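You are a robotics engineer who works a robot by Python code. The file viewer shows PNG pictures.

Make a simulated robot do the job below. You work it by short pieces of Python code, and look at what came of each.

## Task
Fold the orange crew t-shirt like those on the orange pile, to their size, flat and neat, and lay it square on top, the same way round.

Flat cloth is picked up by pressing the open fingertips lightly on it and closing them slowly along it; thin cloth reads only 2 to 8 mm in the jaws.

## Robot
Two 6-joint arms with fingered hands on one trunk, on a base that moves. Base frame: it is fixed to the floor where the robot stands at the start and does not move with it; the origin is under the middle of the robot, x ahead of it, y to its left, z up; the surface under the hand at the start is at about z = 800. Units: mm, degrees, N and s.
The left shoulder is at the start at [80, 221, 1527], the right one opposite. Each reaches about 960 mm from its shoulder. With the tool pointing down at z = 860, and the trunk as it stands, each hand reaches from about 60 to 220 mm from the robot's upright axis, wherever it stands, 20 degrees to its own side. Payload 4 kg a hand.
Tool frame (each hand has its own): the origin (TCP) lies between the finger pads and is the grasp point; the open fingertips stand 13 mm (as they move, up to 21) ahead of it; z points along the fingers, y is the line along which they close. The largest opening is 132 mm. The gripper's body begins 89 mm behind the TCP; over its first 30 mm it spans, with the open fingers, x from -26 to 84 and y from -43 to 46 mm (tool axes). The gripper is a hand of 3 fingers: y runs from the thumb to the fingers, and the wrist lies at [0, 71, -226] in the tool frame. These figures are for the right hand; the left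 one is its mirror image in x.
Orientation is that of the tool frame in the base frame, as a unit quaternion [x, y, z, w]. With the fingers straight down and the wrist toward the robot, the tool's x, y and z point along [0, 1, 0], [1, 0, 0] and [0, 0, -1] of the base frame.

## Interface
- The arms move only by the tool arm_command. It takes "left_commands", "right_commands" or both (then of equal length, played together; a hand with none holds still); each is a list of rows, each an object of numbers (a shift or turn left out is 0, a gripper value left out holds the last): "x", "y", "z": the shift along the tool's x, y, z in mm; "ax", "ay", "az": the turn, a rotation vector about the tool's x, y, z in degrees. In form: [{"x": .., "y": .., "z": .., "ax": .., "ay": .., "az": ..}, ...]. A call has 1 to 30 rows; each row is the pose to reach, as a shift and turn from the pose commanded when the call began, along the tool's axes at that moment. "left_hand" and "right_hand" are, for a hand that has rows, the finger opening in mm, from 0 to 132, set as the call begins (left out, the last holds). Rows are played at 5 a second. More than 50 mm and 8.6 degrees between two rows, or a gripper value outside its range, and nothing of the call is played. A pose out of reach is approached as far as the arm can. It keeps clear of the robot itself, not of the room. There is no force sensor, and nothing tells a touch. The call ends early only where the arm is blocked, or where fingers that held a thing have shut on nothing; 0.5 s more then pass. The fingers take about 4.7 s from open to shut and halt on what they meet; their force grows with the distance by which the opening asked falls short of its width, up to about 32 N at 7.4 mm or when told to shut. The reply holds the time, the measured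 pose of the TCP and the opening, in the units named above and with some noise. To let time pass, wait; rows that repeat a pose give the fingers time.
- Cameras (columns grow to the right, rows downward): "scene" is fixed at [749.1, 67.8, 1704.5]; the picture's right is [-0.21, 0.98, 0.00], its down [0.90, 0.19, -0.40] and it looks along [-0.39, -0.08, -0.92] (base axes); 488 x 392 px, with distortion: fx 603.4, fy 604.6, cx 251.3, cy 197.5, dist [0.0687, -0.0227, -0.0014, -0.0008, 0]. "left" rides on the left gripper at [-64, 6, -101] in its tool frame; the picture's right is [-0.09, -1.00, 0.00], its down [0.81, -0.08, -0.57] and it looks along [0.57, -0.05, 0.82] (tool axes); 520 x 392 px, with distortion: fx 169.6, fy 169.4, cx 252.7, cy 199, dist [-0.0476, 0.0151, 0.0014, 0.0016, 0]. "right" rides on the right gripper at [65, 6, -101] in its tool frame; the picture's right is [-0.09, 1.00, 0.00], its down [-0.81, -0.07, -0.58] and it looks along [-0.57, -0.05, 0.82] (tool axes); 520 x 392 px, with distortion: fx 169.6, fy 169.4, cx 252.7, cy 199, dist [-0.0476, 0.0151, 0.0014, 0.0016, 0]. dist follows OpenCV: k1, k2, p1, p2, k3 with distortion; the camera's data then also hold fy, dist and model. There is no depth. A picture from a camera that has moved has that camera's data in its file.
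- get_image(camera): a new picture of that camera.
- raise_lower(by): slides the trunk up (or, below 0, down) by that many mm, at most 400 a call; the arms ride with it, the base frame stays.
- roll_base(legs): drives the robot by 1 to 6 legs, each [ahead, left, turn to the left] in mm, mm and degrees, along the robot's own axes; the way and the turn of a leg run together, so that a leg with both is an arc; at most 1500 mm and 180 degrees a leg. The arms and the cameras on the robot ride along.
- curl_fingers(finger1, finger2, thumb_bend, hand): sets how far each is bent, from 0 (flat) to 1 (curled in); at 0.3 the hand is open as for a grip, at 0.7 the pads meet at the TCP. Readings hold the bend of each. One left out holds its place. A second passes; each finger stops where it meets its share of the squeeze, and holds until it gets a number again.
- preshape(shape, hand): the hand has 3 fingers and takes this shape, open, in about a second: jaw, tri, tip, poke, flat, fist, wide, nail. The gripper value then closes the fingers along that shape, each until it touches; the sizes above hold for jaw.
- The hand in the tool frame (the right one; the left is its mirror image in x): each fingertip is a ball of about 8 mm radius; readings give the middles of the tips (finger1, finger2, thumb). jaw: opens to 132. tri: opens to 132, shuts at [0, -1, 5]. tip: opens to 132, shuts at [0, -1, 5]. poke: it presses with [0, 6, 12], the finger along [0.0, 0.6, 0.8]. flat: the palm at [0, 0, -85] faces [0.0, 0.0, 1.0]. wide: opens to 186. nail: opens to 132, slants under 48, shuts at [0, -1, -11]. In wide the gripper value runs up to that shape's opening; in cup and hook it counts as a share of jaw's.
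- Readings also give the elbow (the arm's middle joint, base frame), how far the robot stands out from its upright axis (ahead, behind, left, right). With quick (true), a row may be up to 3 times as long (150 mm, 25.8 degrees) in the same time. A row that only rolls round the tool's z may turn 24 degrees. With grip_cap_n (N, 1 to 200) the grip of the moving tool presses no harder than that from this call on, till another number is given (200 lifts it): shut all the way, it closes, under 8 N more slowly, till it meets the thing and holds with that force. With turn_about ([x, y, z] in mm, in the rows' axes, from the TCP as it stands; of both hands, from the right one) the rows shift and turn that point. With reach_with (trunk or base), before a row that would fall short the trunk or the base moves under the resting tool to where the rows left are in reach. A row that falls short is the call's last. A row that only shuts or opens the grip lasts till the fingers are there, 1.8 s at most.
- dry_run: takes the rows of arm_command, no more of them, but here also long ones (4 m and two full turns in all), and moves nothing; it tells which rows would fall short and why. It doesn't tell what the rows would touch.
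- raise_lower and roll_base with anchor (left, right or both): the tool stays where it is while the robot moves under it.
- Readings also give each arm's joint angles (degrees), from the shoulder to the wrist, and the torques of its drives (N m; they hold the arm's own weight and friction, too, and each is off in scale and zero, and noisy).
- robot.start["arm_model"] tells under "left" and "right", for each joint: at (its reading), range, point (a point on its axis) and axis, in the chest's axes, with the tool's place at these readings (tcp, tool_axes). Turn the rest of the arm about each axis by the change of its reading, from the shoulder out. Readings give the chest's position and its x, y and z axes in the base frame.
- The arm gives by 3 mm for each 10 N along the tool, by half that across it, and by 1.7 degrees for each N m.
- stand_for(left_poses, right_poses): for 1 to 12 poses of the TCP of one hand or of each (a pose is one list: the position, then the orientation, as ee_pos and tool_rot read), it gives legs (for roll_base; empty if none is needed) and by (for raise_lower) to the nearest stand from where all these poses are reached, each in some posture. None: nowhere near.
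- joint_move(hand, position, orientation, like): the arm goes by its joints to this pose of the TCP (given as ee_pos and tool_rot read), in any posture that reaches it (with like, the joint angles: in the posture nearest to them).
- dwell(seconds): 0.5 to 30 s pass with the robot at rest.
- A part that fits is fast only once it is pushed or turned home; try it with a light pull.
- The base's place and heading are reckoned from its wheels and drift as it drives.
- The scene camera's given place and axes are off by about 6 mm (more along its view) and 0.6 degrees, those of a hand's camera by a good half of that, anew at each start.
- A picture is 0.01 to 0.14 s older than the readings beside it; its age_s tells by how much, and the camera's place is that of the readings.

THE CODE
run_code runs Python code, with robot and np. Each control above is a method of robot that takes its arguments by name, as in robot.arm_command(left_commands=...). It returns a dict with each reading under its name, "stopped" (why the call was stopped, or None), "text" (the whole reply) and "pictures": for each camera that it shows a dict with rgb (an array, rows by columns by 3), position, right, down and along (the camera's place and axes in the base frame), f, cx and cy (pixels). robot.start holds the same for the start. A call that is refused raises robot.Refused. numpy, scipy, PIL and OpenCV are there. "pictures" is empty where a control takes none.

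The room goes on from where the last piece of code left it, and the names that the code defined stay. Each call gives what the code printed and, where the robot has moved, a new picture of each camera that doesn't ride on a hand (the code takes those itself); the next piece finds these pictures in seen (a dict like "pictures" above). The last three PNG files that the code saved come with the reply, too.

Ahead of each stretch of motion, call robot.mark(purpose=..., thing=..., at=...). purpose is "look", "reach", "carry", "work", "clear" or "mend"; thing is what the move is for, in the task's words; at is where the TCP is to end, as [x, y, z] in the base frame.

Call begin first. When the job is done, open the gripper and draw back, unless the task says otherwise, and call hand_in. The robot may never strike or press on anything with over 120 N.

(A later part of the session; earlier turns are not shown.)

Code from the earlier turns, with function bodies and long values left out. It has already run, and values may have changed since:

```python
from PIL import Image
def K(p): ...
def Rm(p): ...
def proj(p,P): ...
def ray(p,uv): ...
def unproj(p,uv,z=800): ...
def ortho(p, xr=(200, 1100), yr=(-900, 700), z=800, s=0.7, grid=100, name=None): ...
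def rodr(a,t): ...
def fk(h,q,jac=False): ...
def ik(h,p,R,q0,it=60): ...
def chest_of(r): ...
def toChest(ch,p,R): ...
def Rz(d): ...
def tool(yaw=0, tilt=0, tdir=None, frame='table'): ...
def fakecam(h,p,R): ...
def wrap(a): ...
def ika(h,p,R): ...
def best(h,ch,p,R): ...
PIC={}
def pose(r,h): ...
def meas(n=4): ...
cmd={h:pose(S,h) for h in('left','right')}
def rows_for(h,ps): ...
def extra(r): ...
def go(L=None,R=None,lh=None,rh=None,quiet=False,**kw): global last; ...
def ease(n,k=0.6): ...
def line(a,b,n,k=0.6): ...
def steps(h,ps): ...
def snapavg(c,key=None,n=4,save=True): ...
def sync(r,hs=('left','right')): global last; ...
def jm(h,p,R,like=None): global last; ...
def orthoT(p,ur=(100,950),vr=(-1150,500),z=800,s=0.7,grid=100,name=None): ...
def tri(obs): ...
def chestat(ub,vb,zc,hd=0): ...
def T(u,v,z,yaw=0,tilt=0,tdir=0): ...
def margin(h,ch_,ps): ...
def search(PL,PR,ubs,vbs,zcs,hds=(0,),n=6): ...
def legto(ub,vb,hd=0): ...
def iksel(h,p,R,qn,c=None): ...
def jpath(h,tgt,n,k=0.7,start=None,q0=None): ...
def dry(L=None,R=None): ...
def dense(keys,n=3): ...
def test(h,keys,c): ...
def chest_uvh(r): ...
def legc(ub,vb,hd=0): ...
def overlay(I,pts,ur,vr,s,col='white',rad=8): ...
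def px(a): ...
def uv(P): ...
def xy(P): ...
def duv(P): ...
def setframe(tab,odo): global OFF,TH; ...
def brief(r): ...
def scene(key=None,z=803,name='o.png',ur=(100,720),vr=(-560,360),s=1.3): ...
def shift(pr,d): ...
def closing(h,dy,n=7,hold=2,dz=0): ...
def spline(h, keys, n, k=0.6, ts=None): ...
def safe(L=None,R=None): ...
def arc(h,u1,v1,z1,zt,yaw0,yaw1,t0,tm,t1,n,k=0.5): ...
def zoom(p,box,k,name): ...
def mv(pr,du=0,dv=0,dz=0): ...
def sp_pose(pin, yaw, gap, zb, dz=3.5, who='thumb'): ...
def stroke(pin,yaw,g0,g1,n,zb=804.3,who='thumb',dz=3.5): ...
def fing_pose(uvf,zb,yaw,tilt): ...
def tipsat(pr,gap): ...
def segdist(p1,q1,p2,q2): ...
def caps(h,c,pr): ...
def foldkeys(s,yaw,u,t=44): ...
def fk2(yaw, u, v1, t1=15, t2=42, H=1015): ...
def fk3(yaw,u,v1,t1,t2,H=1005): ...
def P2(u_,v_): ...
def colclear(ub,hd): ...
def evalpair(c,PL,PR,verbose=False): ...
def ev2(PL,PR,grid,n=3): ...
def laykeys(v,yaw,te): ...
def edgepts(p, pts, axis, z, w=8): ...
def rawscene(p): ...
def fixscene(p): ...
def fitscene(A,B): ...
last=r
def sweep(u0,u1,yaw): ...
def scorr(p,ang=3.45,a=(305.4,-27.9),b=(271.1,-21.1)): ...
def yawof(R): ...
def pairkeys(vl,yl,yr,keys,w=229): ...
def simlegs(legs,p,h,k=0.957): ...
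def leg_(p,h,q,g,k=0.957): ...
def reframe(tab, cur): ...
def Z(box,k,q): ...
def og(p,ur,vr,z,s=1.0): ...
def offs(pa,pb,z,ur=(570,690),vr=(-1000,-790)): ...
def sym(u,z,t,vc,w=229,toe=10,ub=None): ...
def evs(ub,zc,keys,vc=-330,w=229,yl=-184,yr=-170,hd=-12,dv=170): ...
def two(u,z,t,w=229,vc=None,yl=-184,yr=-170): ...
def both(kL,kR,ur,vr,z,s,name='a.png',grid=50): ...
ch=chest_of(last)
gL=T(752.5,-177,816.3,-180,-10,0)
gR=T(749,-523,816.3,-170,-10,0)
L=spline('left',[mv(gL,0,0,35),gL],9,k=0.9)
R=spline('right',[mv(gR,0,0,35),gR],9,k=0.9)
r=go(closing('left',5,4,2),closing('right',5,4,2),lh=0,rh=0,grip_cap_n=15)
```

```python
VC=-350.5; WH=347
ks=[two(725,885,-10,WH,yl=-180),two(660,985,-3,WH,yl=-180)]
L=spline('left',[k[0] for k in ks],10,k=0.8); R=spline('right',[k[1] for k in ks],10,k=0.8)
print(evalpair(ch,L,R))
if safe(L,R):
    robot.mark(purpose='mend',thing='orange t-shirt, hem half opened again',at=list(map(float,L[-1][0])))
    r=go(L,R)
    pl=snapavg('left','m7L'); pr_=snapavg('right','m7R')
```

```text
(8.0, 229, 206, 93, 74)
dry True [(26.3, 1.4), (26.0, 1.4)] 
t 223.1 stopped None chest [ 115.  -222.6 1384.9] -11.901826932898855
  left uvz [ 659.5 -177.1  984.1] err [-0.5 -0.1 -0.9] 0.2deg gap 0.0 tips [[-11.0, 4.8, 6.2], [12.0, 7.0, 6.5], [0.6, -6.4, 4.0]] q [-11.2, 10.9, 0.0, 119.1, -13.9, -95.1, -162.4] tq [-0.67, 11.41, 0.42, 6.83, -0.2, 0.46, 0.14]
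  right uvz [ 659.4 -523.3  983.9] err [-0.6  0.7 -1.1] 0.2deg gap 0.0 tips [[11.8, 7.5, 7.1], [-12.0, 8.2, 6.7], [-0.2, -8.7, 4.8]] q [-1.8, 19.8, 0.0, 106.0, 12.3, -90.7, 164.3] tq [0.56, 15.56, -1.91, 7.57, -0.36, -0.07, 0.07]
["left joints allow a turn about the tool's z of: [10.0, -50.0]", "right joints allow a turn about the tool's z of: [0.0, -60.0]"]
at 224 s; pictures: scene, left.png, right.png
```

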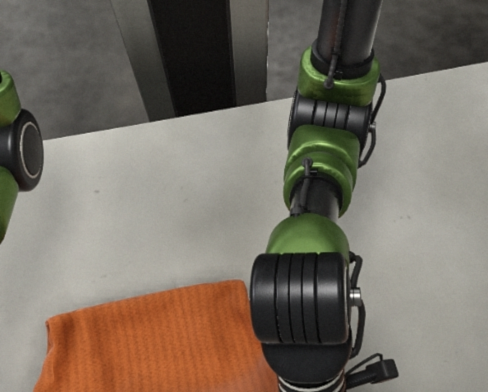

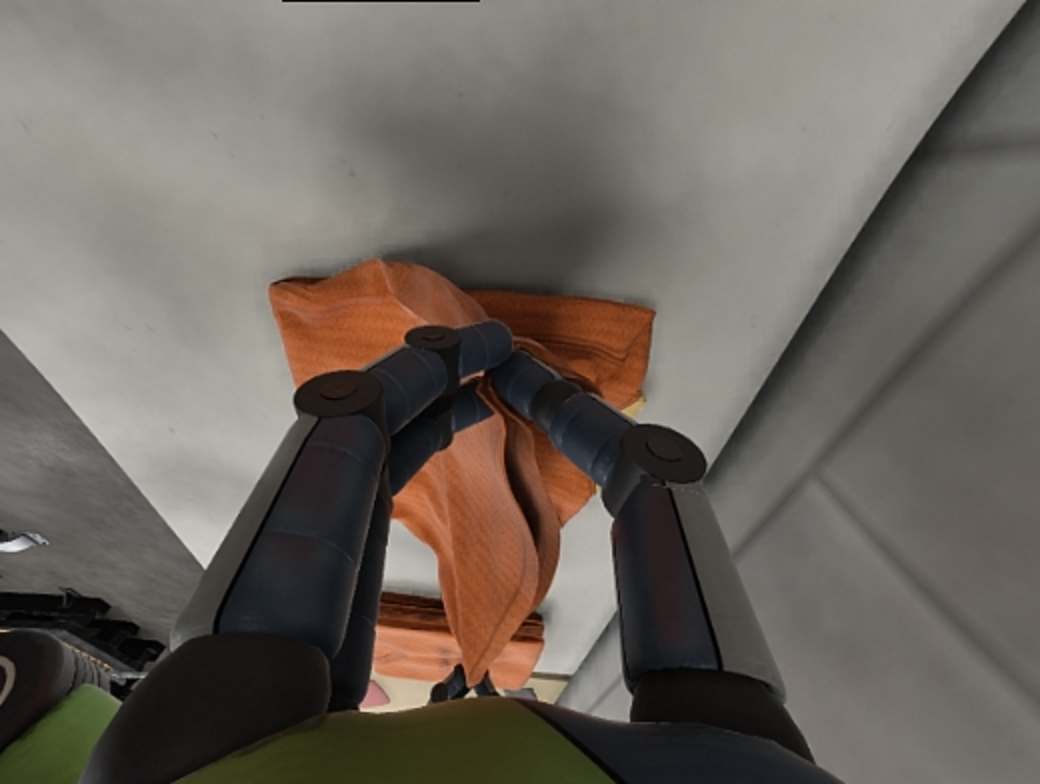

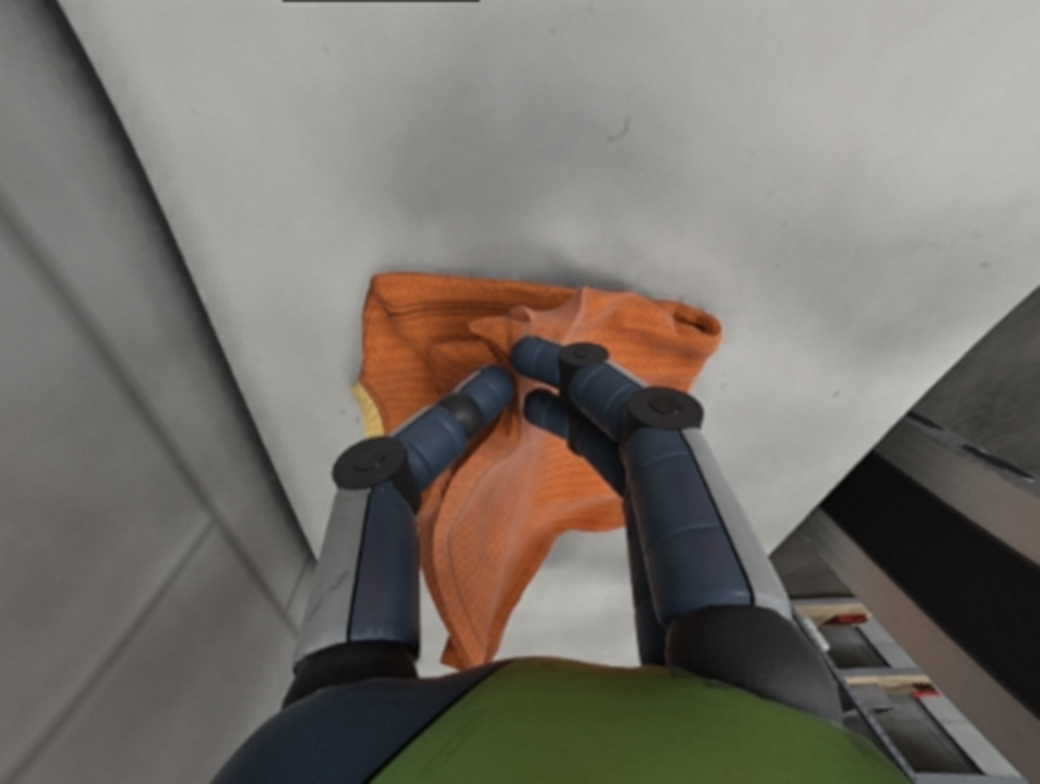

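```python
p0_,h0_=chest_uvh(last)
legs=[leg_(p0_,h0_,(-255,-222),h0_)]; print(legs)
robot.mark(purpose='mend',thing='orange t-shirt, hem half opened again',at=list(map(float,mv(cmd['left'],-370,0,0)[0])))
r=robot.roll_base(legs=legs); sync(r); ch=chest_of(last); brief(r); extra(r)
pl=snapavg('left','m8L',n=3); pr_=snapavg('right','m8R',n=3)
```

```text
[[-362.1, -75.7, 0.0]]
t 226.7 stopped None chest [-247.4 -221.7 1384.8] -12.114440277005233
  left uvz [ 297.4 -177.9  983.2] err [0. 0. 0.] 0.0deg gap 0.0 tips [[-11.0, 4.8, 6.2], [12.0, 7.0, 6.5], [0.6, -6.4, 4.0]] q [-11.1, 10.8, 0.0, 119.0, -13.8, -95.0, -162.4] tq [-0.5, 10.89, 0.36, 7.11, -0.12, 0.42, 0.09]
  right uvz [ 296.2 -524.7  983.9] err [0. 0. 0.] 0.0deg gap 0.0 tips [[11.8, 7.5, 7.1], [-12.0, 8.2, 6.7], [-0.2, -8.7, 4.8]] q [-1.9, 19.8, 0.0, 106.0, 12.2, -90.5, 164.2] tq [0.2, 14.72, -1.91, 7.79, -0.37, -0.12, 0.07]
at 227 s; pictures: scene, left.png, right.png
```

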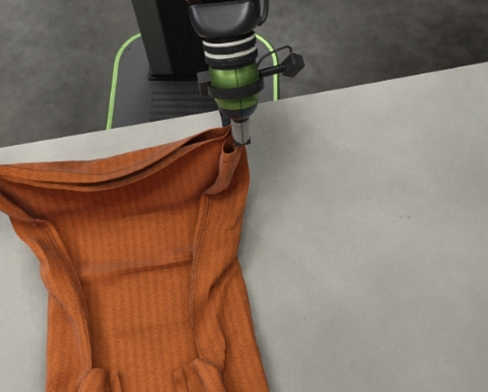

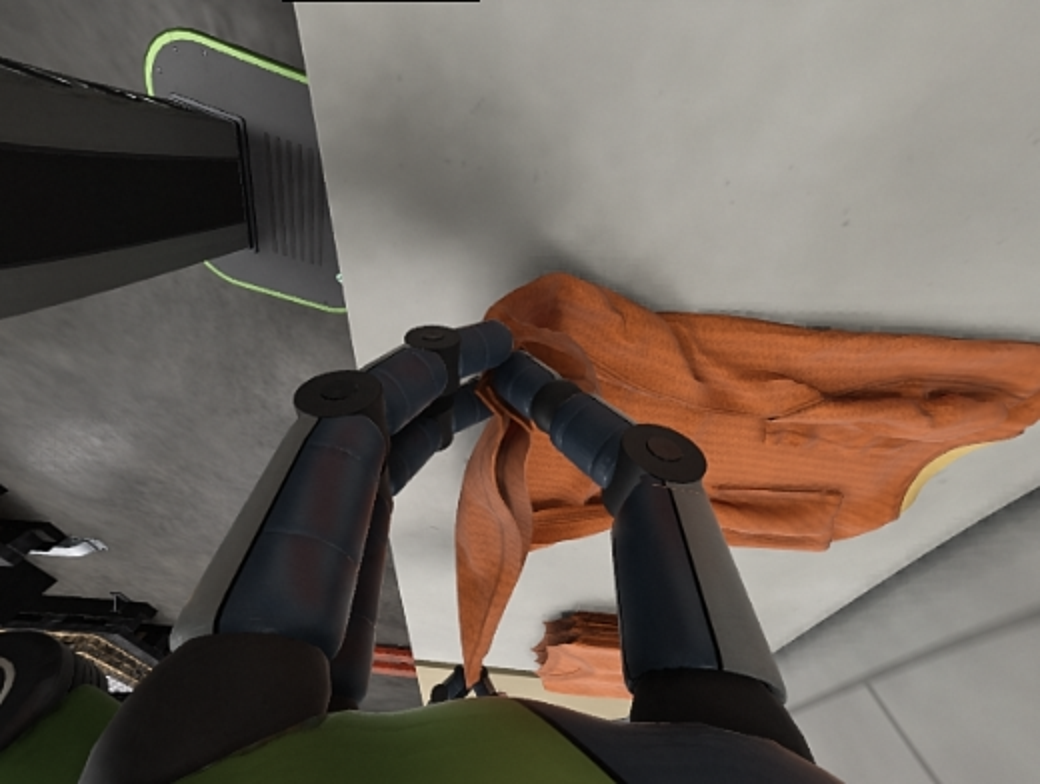

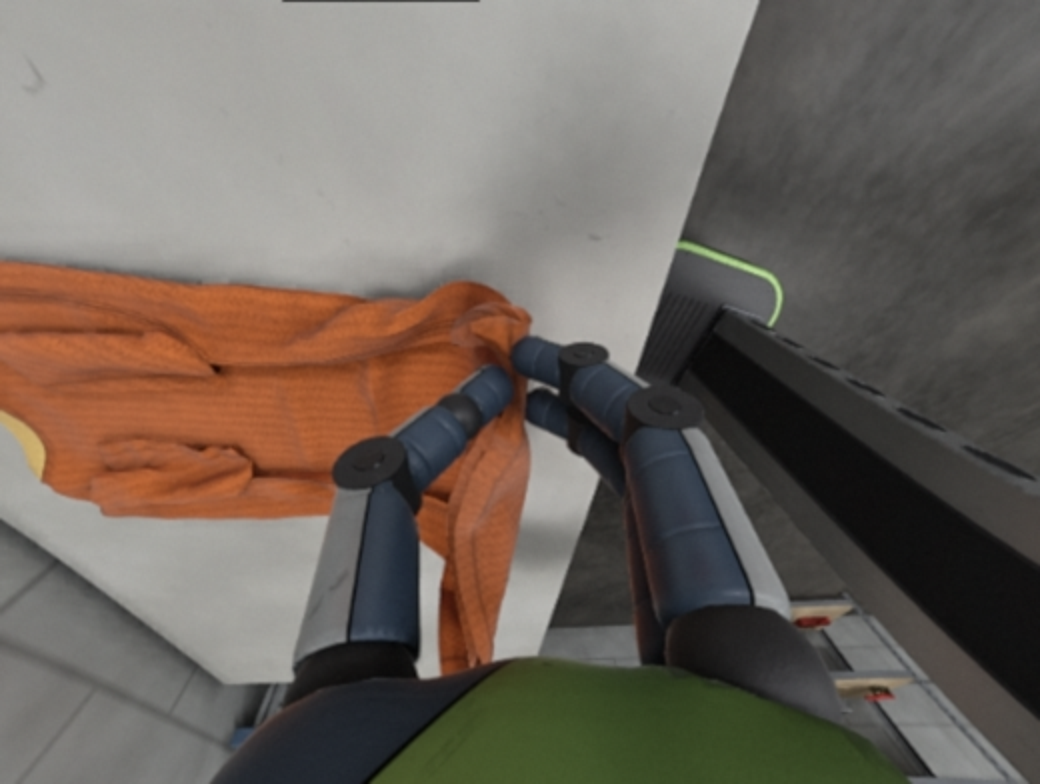

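```python
pS=snapavg('scene','m8S',save=False)
zoom(pS,(0,100,300,392),3,'b.png')
both('m8L','m8R',(250,850),(-580,-120),812,1.15)
```

```text
at 227 s; pictures: b.png, a.png
```

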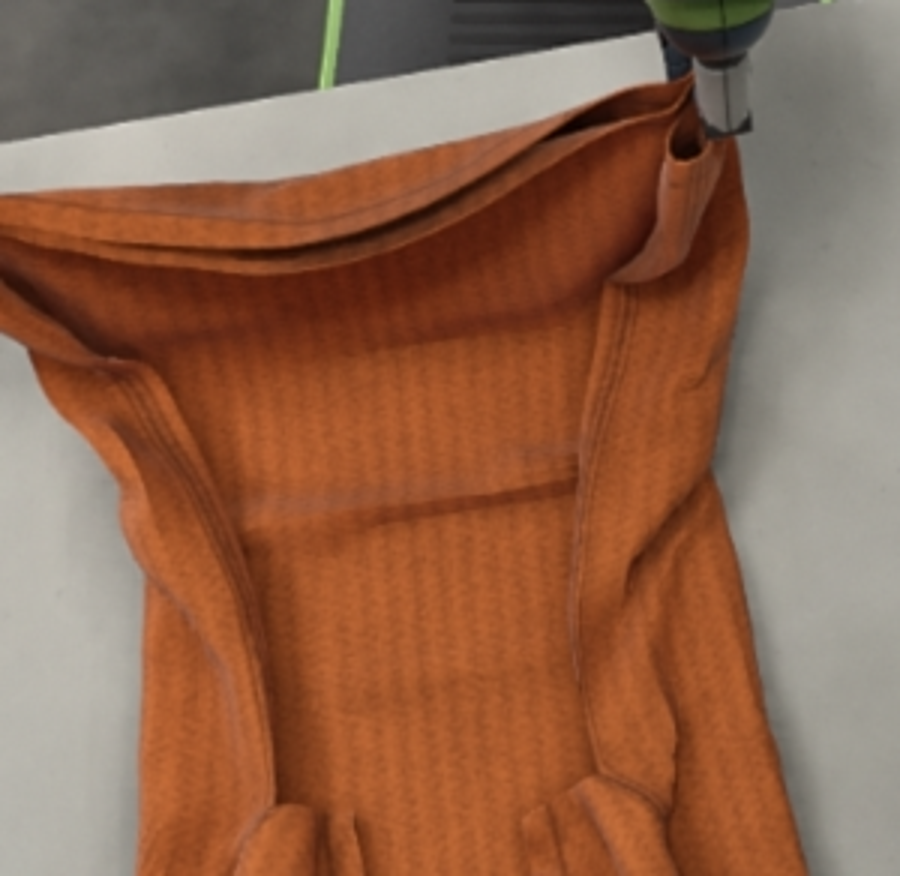

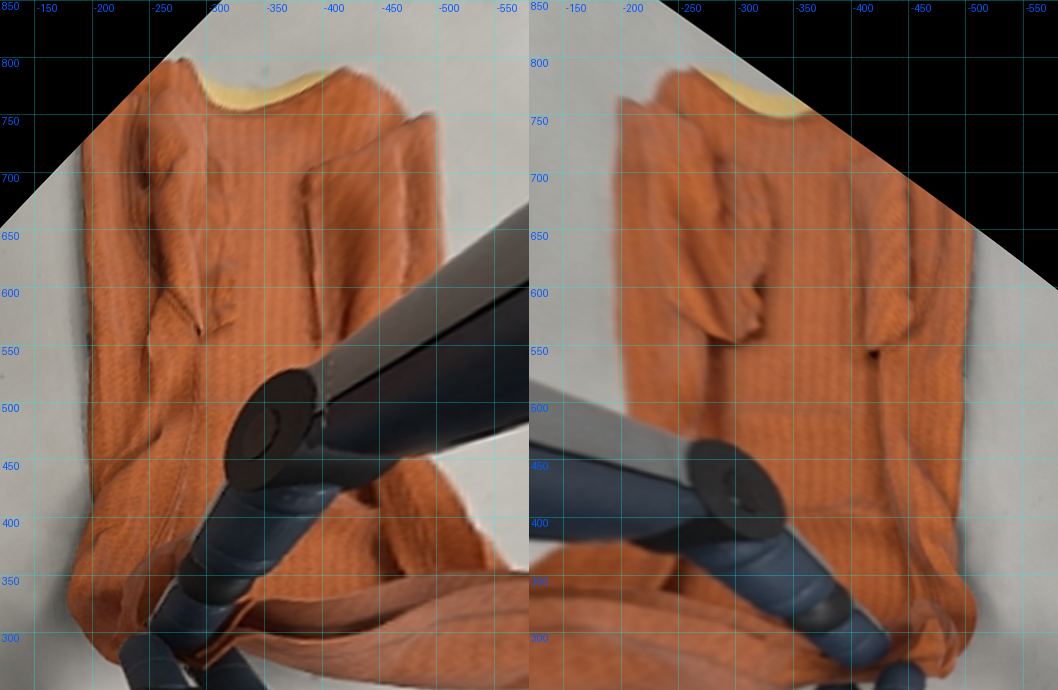

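```python
VC=-351.3
ks=[two(215,915,12,WH,yl=-180),two(165,858,24,WH,yl=-180),two(146,832,30,WH,yl=-180)]
L=spline('left',[k[0] for k in ks],11,k=0.8); R=spline('right',[k[1] for k in ks],11,k=0.8)
print(evalpair(ch,L,R))
if safe(L,R):
    robot.mark(purpose='mend',thing='orange t-shirt, hem half laid out',at=list(map(float,L[-1][0])))
    r=go(L,R)
    pl=snapavg('left','m9L'); pr_=snapavg('right','m9R')
```

```text
(8.3, 216, 18, 561, 68)
dry True [(27.4, 4.2), (27.4, 4.2)] 
t 229.7 stopped None chest [-250.8 -220.7 1384.9] -12.114440277005233
  left uvz [ 145.8 -177.6  832.8] err [-0.2  0.2  0.8] 0.4deg gap 0.0 tips [[-11.0, 4.8, 6.2], [12.6, 7.2, 4.9], [0.6, -6.4, 4.0]] q [-45.9, -30.4, 0.0, 118.3, -68.2, -59.3, -99.6] tq [-0.9, 0.16, 0.18, 7.59, -0.6, 0.06, 0.09]
  right uvz [ 144.9 -525.2  832.8] err [-1.1 -0.4  0.8] 0.3deg gap 0.0 tips [[11.9, 7.0, 7.1], [-11.9, 8.9, 5.6], [-0.2, -8.7, 4.8]] q [11.3, -26.6, 0.0, 116.4, 54.0, -35.4, 115.0] tq [-0.16, 0.57, -1.82, 8.16, 0.0, 0.07, 0.01]
["left joints allow a turn about the tool's z of: [30.0, -90.0]", "right joints allow a turn about the tool's z of: [10.0, -140.0]"]
at 232 s; pictures: scene, left.png, right.png
```

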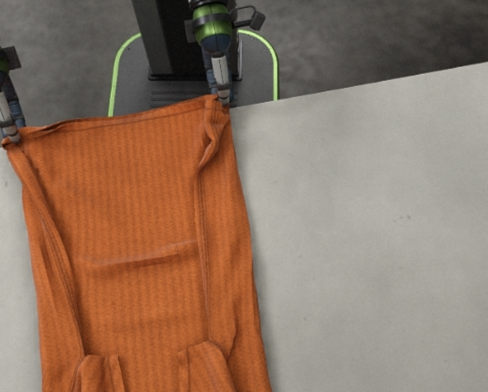

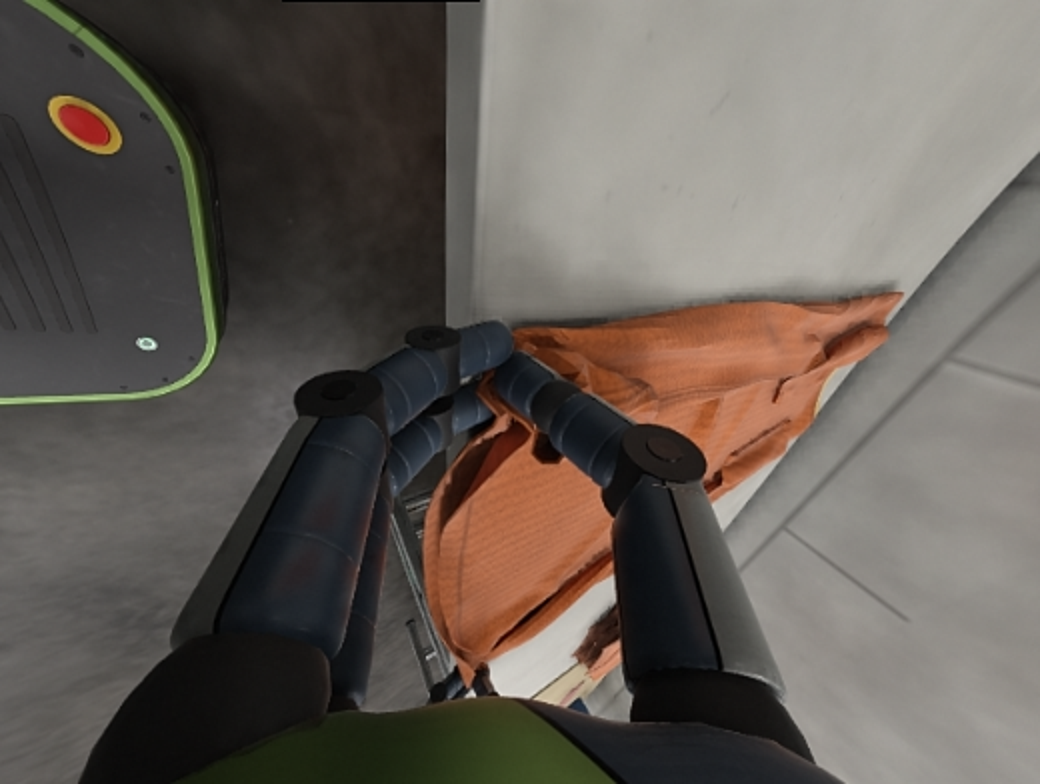

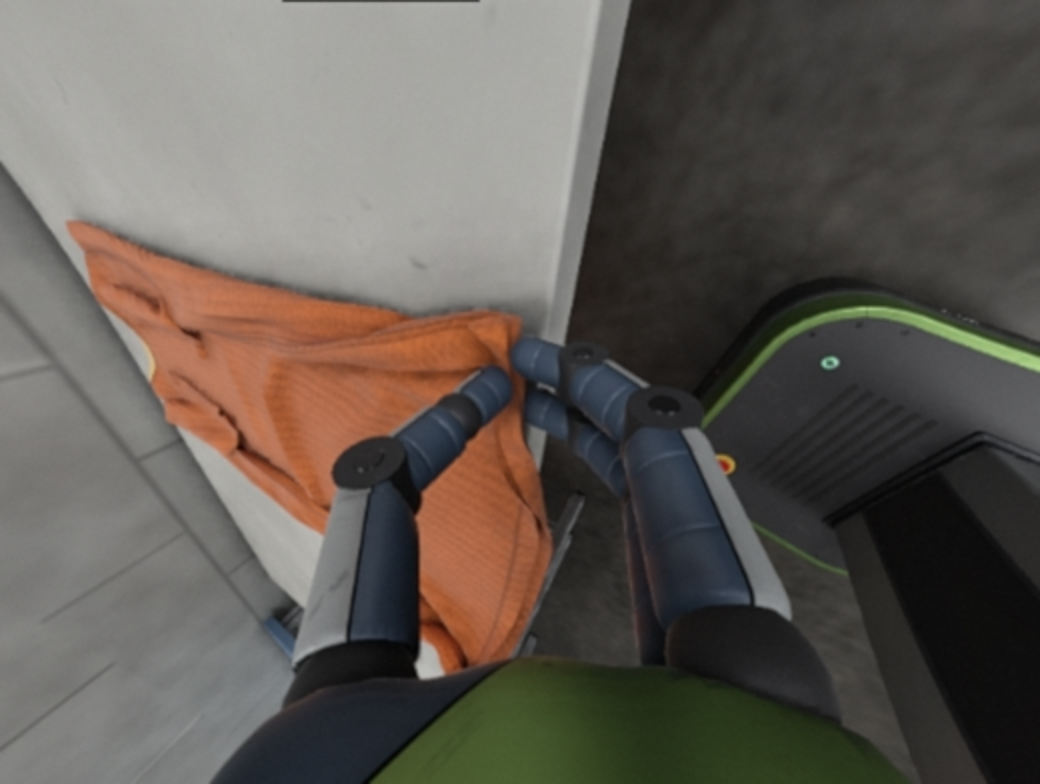

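```python
pS=snapavg('scene','m9S',n=6,save=False)
zoom(pS,(0,70,290,392),3,'a.png')
I=Image.new('RGB',(1040,640))
I.paste(Image.fromarray(pS['rgb'][100:228,0:104]).resize((520,640),Image.BICUBIC),(0,0))
I.paste(Image.fromarray(pS['rgb'][70:198,160:264]).resize((520,640),Image.BICUBIC),(520,0)); I.save('b.png')
I=Image.new('RGB',(1040,600))
I.paste(Image.fromarray(PIC['m9L']['rgb'][145:265,225:329]).resize((520,600),Image.BICUBIC),(0,0))
I.paste(Image.fromarray(PIC['m9R']['rgb'][135:255,175:279]).resize((520,600),Image.BICUBIC),(520,0)); I.save('c.png')
```

```text
at 232 s; pictures: a.png, b.png, c.png
```

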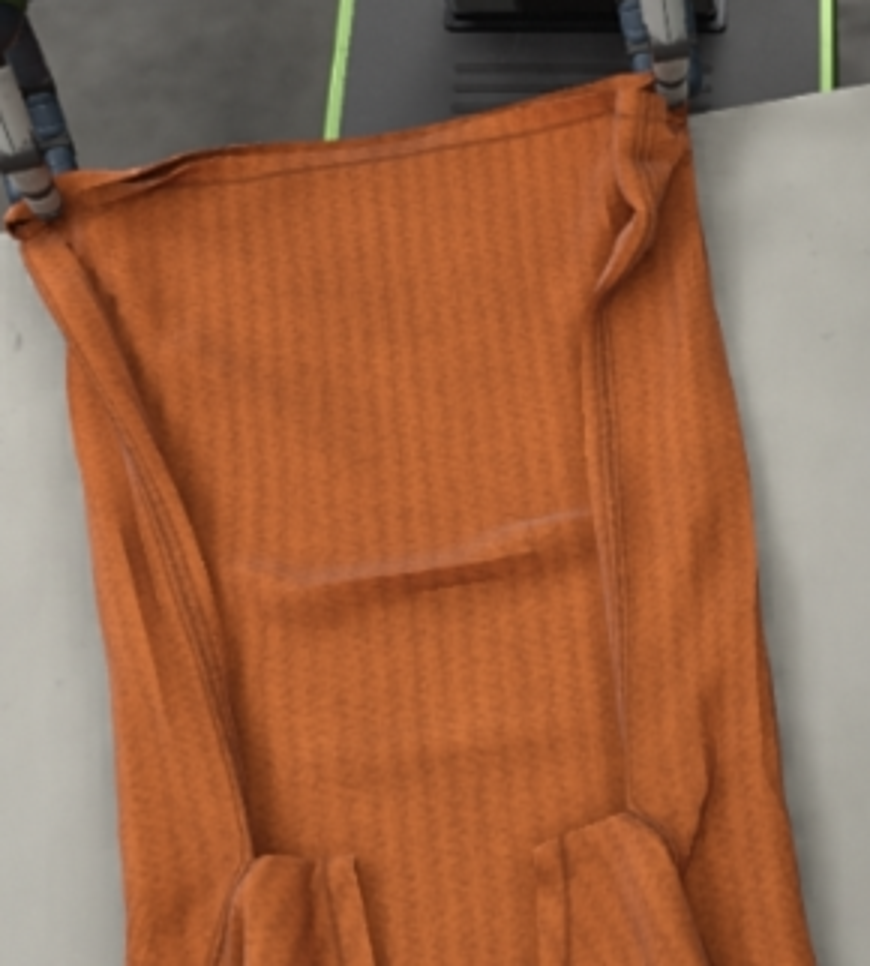

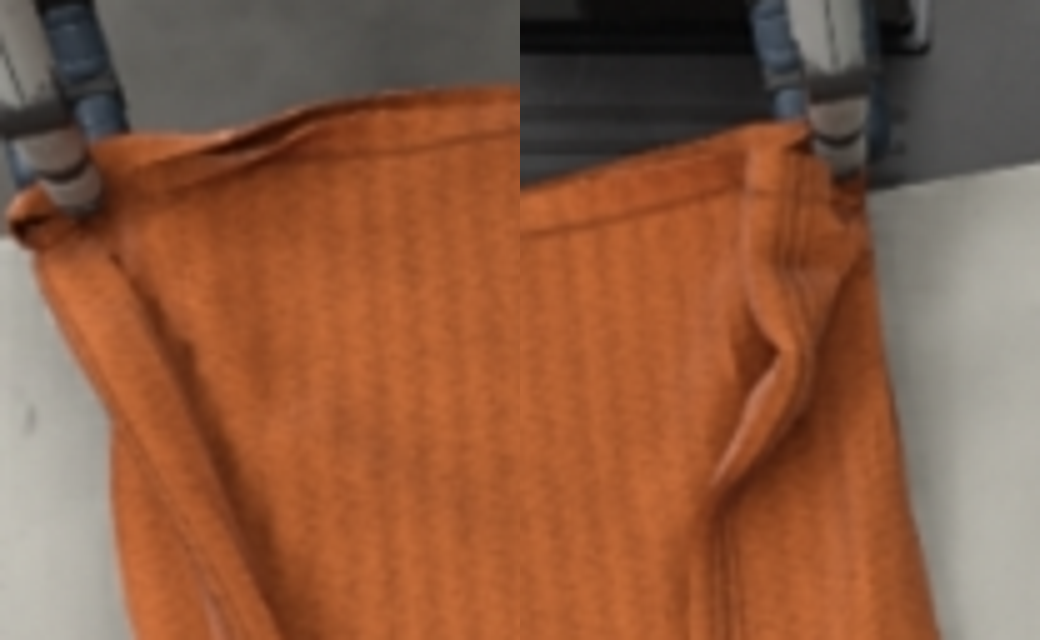

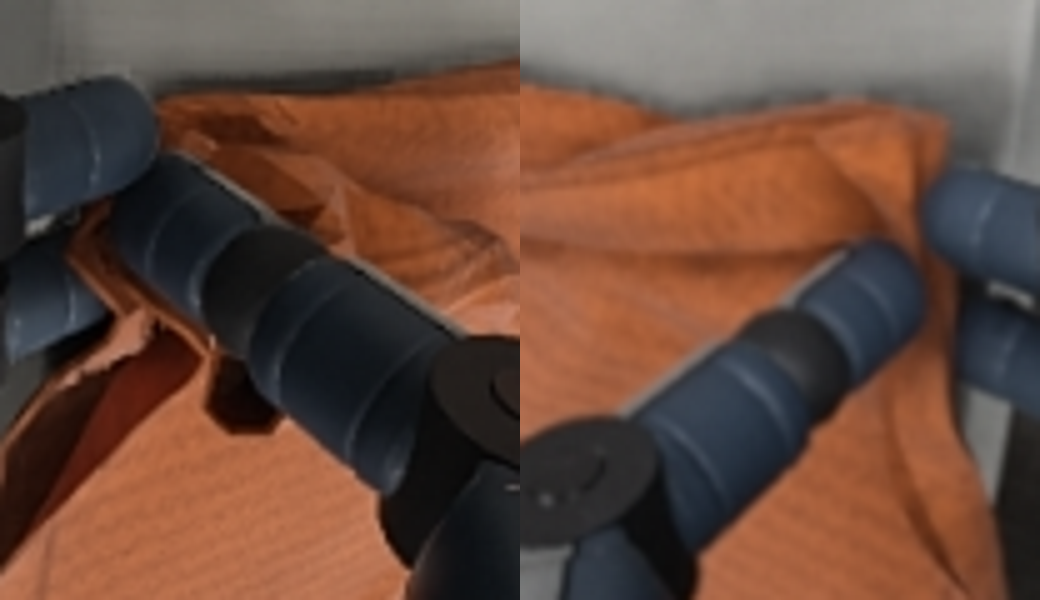

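```python
ch=chest_of(last)
ks=[two(138,842,30,WH,yl=-180),two(150,895,24,WH,yl=-180),two(225,975,10,320,yl=-180),two(310,1010,0,290,yl=-180)]
L=[cmd['left']]+spline('left',[k[0] for k in ks],12,k=0.8); R=[cmd['right']]+spline('right',[k[1] for k in ks],12,k=0.8)
print(evalpair(ch,L,R))
if safe(L,R):
    robot.mark(purpose='mend',thing='orange t-shirt, let go of the hem and reach toward the sleeves',at=list(map(float,L[-1][0])))
    r=go(L,R,lh=26,rh=26)
    pl=snapavg('left','n1L'); pr_=snapavg('right','n1R'); pS=snapavg('scene','n1S')
```

```text
(5.2, 173, 14, 545, 68)
dry True [(31.6, 3.8), (31.6, 3.8)] 
t 235.9 stopped None chest [-248.1 -221.6 1384.9] -12.114440277005233
  left uvz [ 309.1 -205.8 1011. ] err [-0.9  0.5  1. ] 0.2deg gap 25.8 tips [[-11.5, 21.1, 6.0], [11.9, 20.8, 5.2], [1.0, -21.1, 3.9]] q [-14.7, 14.4, 0.0, 118.8, -16.9, -95.8, -160.7] tq [0.08, 12.74, 0.34, 6.16, -0.13, 0.64, 0.12]
  right uvz [ 309.4 -496.  1010.9] err [-0.6  0.3  0.9] 0.2deg gap 27.7 tips [[11.8, 21.6, 5.1], [-12.1, 20.8, 5.0], [0.1, -21.8, 3.8]] q [-5.3, 21.3, 0.0, 108.3, 10.8, -90.6, 167.0] tq [0.78, 15.09, -1.93, 7.55, -0.29, 0.08, 0.0]
["left joints allow a turn about the tool's z of: [10.0, -50.0]", "right joints allow a turn about the tool's z of: [0.0, -60.0]"]
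at 236 s; pictures: scene, left.png, right.png, scene.png
```

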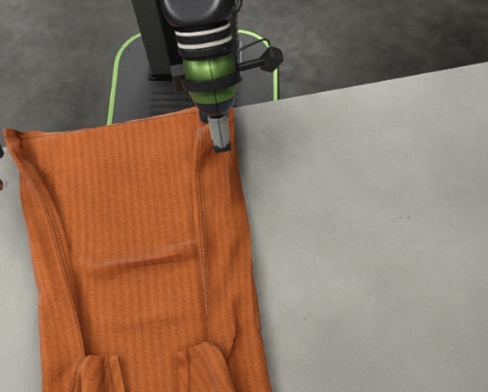

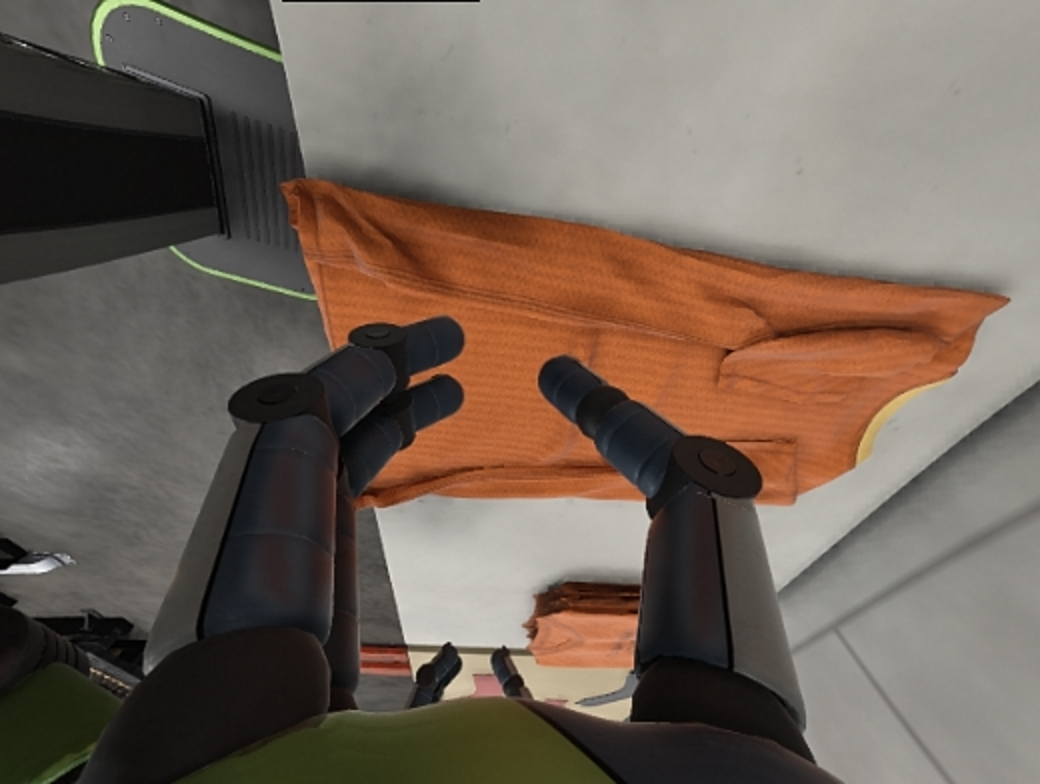

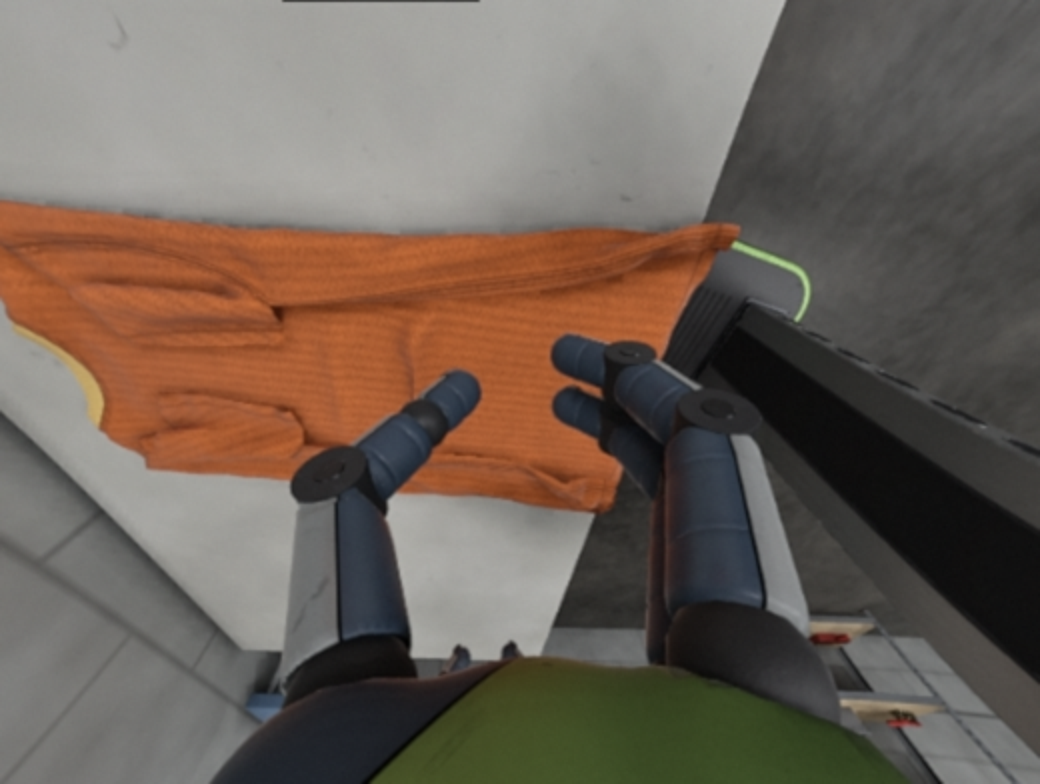

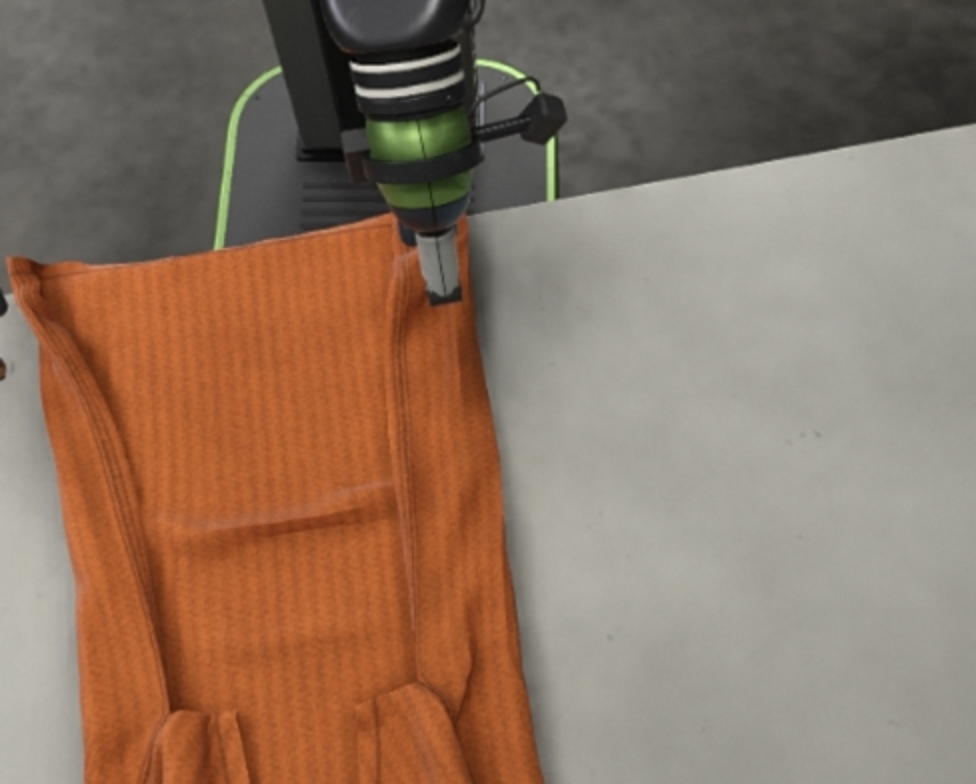

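```python
both('n1L','n1R',(100,830),(-580,-120),810,1.15)
pS=PIC['n1S']; orthoT(pS,ur=(100,640),vr=(-580,-100),z=810,s=1.6,grid=50,name='b.png')
```

```text
at 236 s; pictures: a.png, b.png
```

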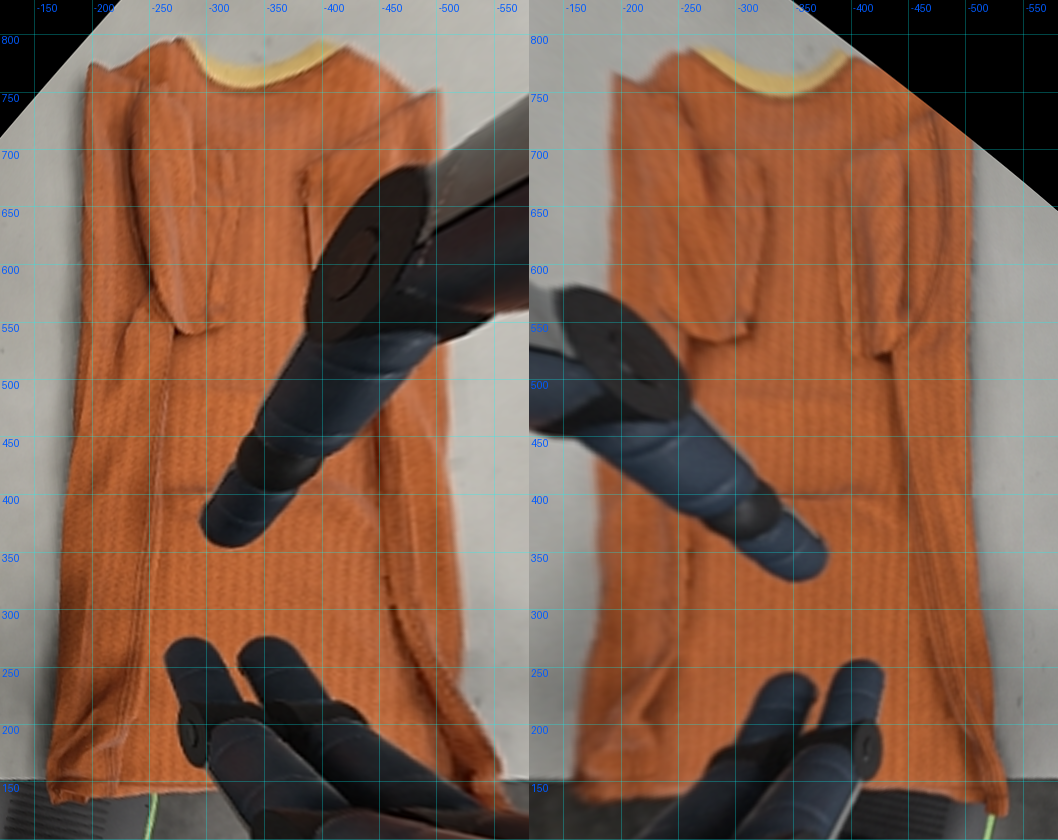

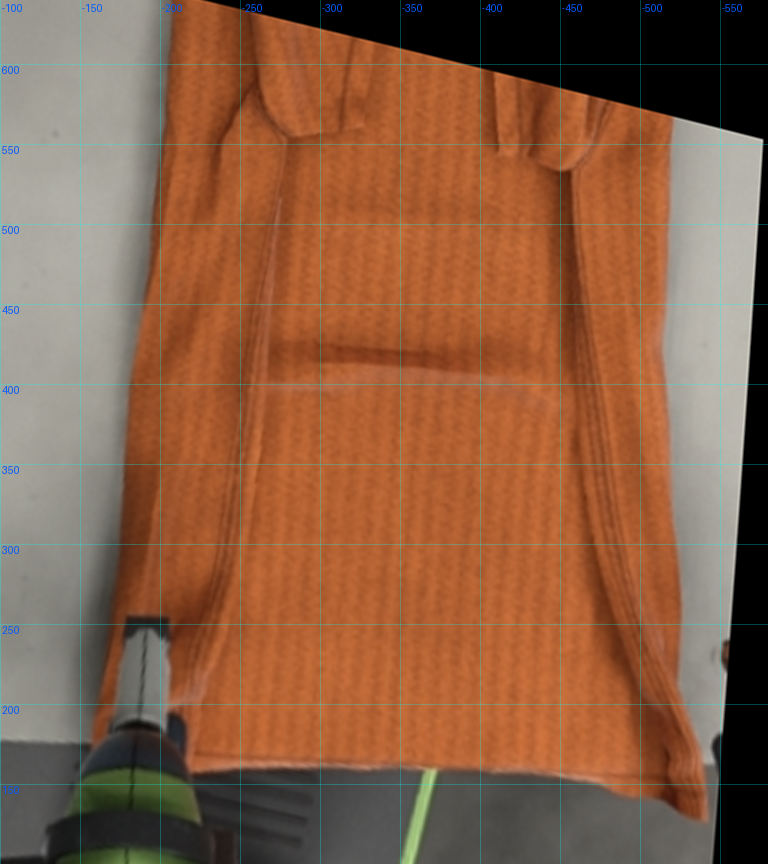

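```python
def lean(u,v,z,yaw,t): return T(u,v,z,yaw,abs(t),yaw if t>=0 else yaw+180)   # t>0: tips lean to the fingers' side
near=[lean(172,-528,822,-90,0),lean(168,-470,880,-90,20),lean(165,-410,835,-90,40),lean(178,-212,819,-90,0),lean(170,-290,835,-90,-35)]
far =[lean(675,-440,822,-90,0),lean(675,-410,870,-90,5),lean(675,-385,830,-90,15),lean(675,-262,824,-90,0),lean(675,-295,830,-90,-15)]
import time; t0=time.time()
print('right near'); 
for x in ev2(far,near,[(-40,10,60,100),(-500,-400,-300,-200,-100),(1250,1320,1385),(-12,-25,-40,-55)],n=6): print(x)
print('left near',time.time()-t0)
for x in ev2(near,far,[(-40,10,60,100),(-800,-700,-600,-500,-400),(1250,1320,1385),(10,25,40,55,65)],n=6): print(x)
```

```text
right near
(9.7, (10.0, 29, 94, 163, 61), -40, -500, 1385, -25)
(7.3, (8.1, 22, 94, 163, 61), 10, -500, 1385, -12)
(7.1, (7.1, 29, 100, 163, 61), -40, -400, 1385, -25)
(5.3, (5.3, 24, 75, 163, 61), 10, -500, 1385, -25)
(5.2, (5.2, 27, 28, 163, 61), 10, -500, 1385, -40)
(4.5, (4.5, 26, 56, 163, 61), -40, -400, 1385, -55)
left near 0.38017916679382324
(6.8, (6.8, 73, 116, 138, 61), 10, -700, 1385, 65)
(6.4, (6.4, 62, 107, 138, 61), -40, -700, 1385, 65)
(5.1, (5.1, 91, 113, 138, 61), 10, -700, 1385, 55)
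(1.4, (1.4, 30, 91, 138, 61), -40, -600, 1385, 65)
(1.3, (1.3, 114, 116, 138, 61), 10, -800, 1320, 65)
at 236 s; pictures: none, as the robot has not moved
```

```python
for x in ev2(far,near,[(-80,-50,-20,10),(-560,-500,-440,-380,-320),(1350,1400,1450),(-12,-20,-30)],n=8): print(x)
c=chestat(-30,-470,1400,-20)
for a,b in zip(far,near): print(best('left',c,*a),best('right',c,*b),evalpair(c,[a],[b]))
ims=[]
for k in('n1L','n1R'):
    ims.append(orthoT(PIC[k],ur=(480,810),vr=(-530,-170),z=804,s=1.45,grid=50))
W,H=ims[0].size; I=Image.new('RGB',(2*W,H))
for i,m in enumerate(ims): I.paste(m,(i*W,0))
I.save('a.png')
print(uv(PIC['n1L']['position']),uv(PIC['n1R']['position']))
```

```text
(15.5, (15.5, 52, 77, 163, 61), -20, -500, 1450, -30)
(14.0, (14.0, 57, 90, 163, 61), -20, -440, 1450, -30)
(13.7, (13.8, 41, 90, 163, 61), -20, -560, 1450, -20)
(13.0, (13.0, 58, 87, 163, 61), 10, -500, 1450, -20)
(12.5, (12.5, 54, 60, 163, 61), 10, -500, 1450, -30)
(11.0, (11.0, 48, 80, 163, 61), 10, -440, 1450, -30)
(11.0, (11.0, 34, 94, 163, 61), -20, -500, 1400, -20)
(10.6, (10.6, 39, 77, 163, 61), 10, -560, 1450, -20)
(697, 18, [-2, 39, 0, 42, -37, -97, -68]) (422, 26, [-47, -23, 0, 121, 36, -79, 116]) (12.9, 177, 134, 163, 71)
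(656, 11, [3, 34, 0, 61, -35, -104, -79]) (426, 19, [-70, -8, 0, 120, 13, -96, 143]) (11.4, 59, 121, 163, 119)
(659, 20, [9, 31, 0, 60, -25, -95, -81]) (555, 16, [-83, 8, 0, 91, 0, -99, 153]) (15.9, 45, 97, 163, 61)
(661, 23, [16, 29, 0, 59, -40, -92, -86]) (591, 23, [-83, 14, 0, 82, 20, -60, 149]) (23.0, 35, 100, 163, 68)
(683, 18, [7, 33, 0, 49, -54, -97, -76]) (520, 39, [-68, -11, 0, 100, 70, -44, 104]) (18.3, 136, 128, 163, 66)
[ 303.3 -140.4 1111.9] [ 313.7 -559.9 1111.1]
at 236 s; pictures: a.png
```

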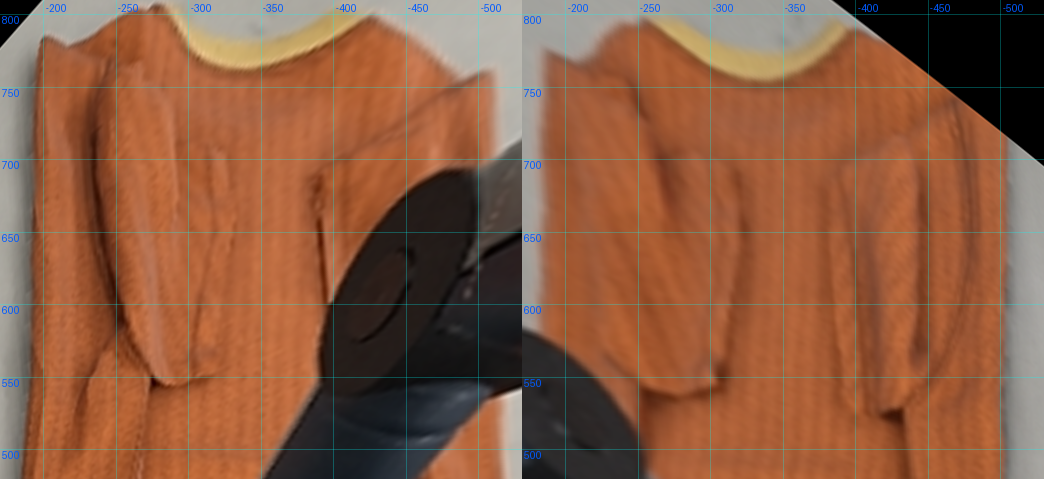

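```python
def flapposes(yf,yn):
    near=[lean(172,-528,822,yn,0),lean(168,-470,875,yn,20),lean(165,-410,835,yn,40),lean(178,-212,819,yn,0),lean(170,-290,835,yn,-35)]
    far =[lean(675,-440,822,yf,0),lean(675,-410,865,yf,5),lean(675,-385,830,yf,15),lean(675,-262,824,yf,0),lean(675,-295,830,yf,-15)]
    return far,near
for yf,yn in((-90,-90),(-100,-90),(-110,-90),(-105,-80),(-105,-100)):
    print(yf,yn,ev2(*flapposes(yf,yn),[(-80,-60,-40,-20,0),(-540,-500,-460,-420,-380),(1385,),(-12,-18,-24,-30)],n=2))
```

```text
-90 -90 [(10.7, (13.3, 32, 101, 163, 61), -60, -500, 1385, -24), (10.7, (12.7, 32, 101, 163, 61), -40, -500, 1385, -18)]
-100 -90 [(9.0, (11.9, 27, 107, 165, 61), -80, -500, 1385, -24), (8.7, (10.8, 26, 106, 165, 61), 0, -380, 1385, -18)]
-110 -90 [(6.0, (10.3, 18, 111, 166, 61), -60, -540, 1385, -12), (6.0, (6.0, 21, 113, 166, 61), -80, -500, 1385, -18)]
-105 -80 [(6.7, (6.7, 23, 110, 166, 61), -60, -540, 1385, -12), (5.3, (8.9, 16, 109, 166, 61), -80, -540, 1385, -18)]
-105 -100 [(9.6, (9.6, 31, 106, 166, 61), 0, -380, 1385, -18), (9.3, (11.1, 28, 108, 166, 61), -60, -500, 1385, -18)]
at 236 s; pictures: none, as the robot has not moved
```

```python
p0_,h0_=chest_uvh(last)
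legs=[leg_(p0_,h0_,(-50,-475),-22,k=0.97)]; print(legs, simlegs(legs,p0_,h0_,0.97)[:,3].min())
relL=Rz(-h0_)@np.r_[uv(cmd['left'][0])[:2]-p0_[:2],0]; endL=np.array([-50,-475])+(Rz(-22)@relL)[:2]
robot.mark(purpose='mend',thing='orange t-shirt, stand for re-laying its side flaps',at=list(map(float,xy([*endL,1011]))))
r=robot.roll_base(legs=legs); sync(r); ch=chest_of(last); brief(r); extra(r)
pl=snapavg('left','n2L'); pr_=snapavg('right','n2R')
```

```text
[[264.0, -184.4, -10.19]] 217.37867533341515
t 238.5 stopped None chest [ -56.8 -477.3 1384.8] -22.397079256630803
  left uvz [ 494.5 -561.  1010.4] err [0. 0. 0.] 0.0deg gap 25.8 tips [[-11.5, 21.1, 6.0], [11.9, 20.8, 5.2], [1.0, -21.1, 3.9]] q [-14.7, 14.5, 0.0, 118.7, -16.9, -95.7, -160.7] tq [-0.54, 11.84, 0.11, 6.85, -0.21, 0.39, 0.11]
  right uvz [ 442.4 -847.  1009.7] err [0. 0. 0.] 0.0deg gap 27.7 tips [[11.8, 21.6, 5.1], [-12.1, 20.8, 5.0], [0.1, -21.8, 3.8]] q [-5.2, 21.2, 0.0, 108.2, 10.9, -90.5, 167.0] tq [0.08, 15.02, -1.75, 7.36, -0.32, -0.03, 0.1]
at 238 s; pictures: scene, left.png, right.png
```

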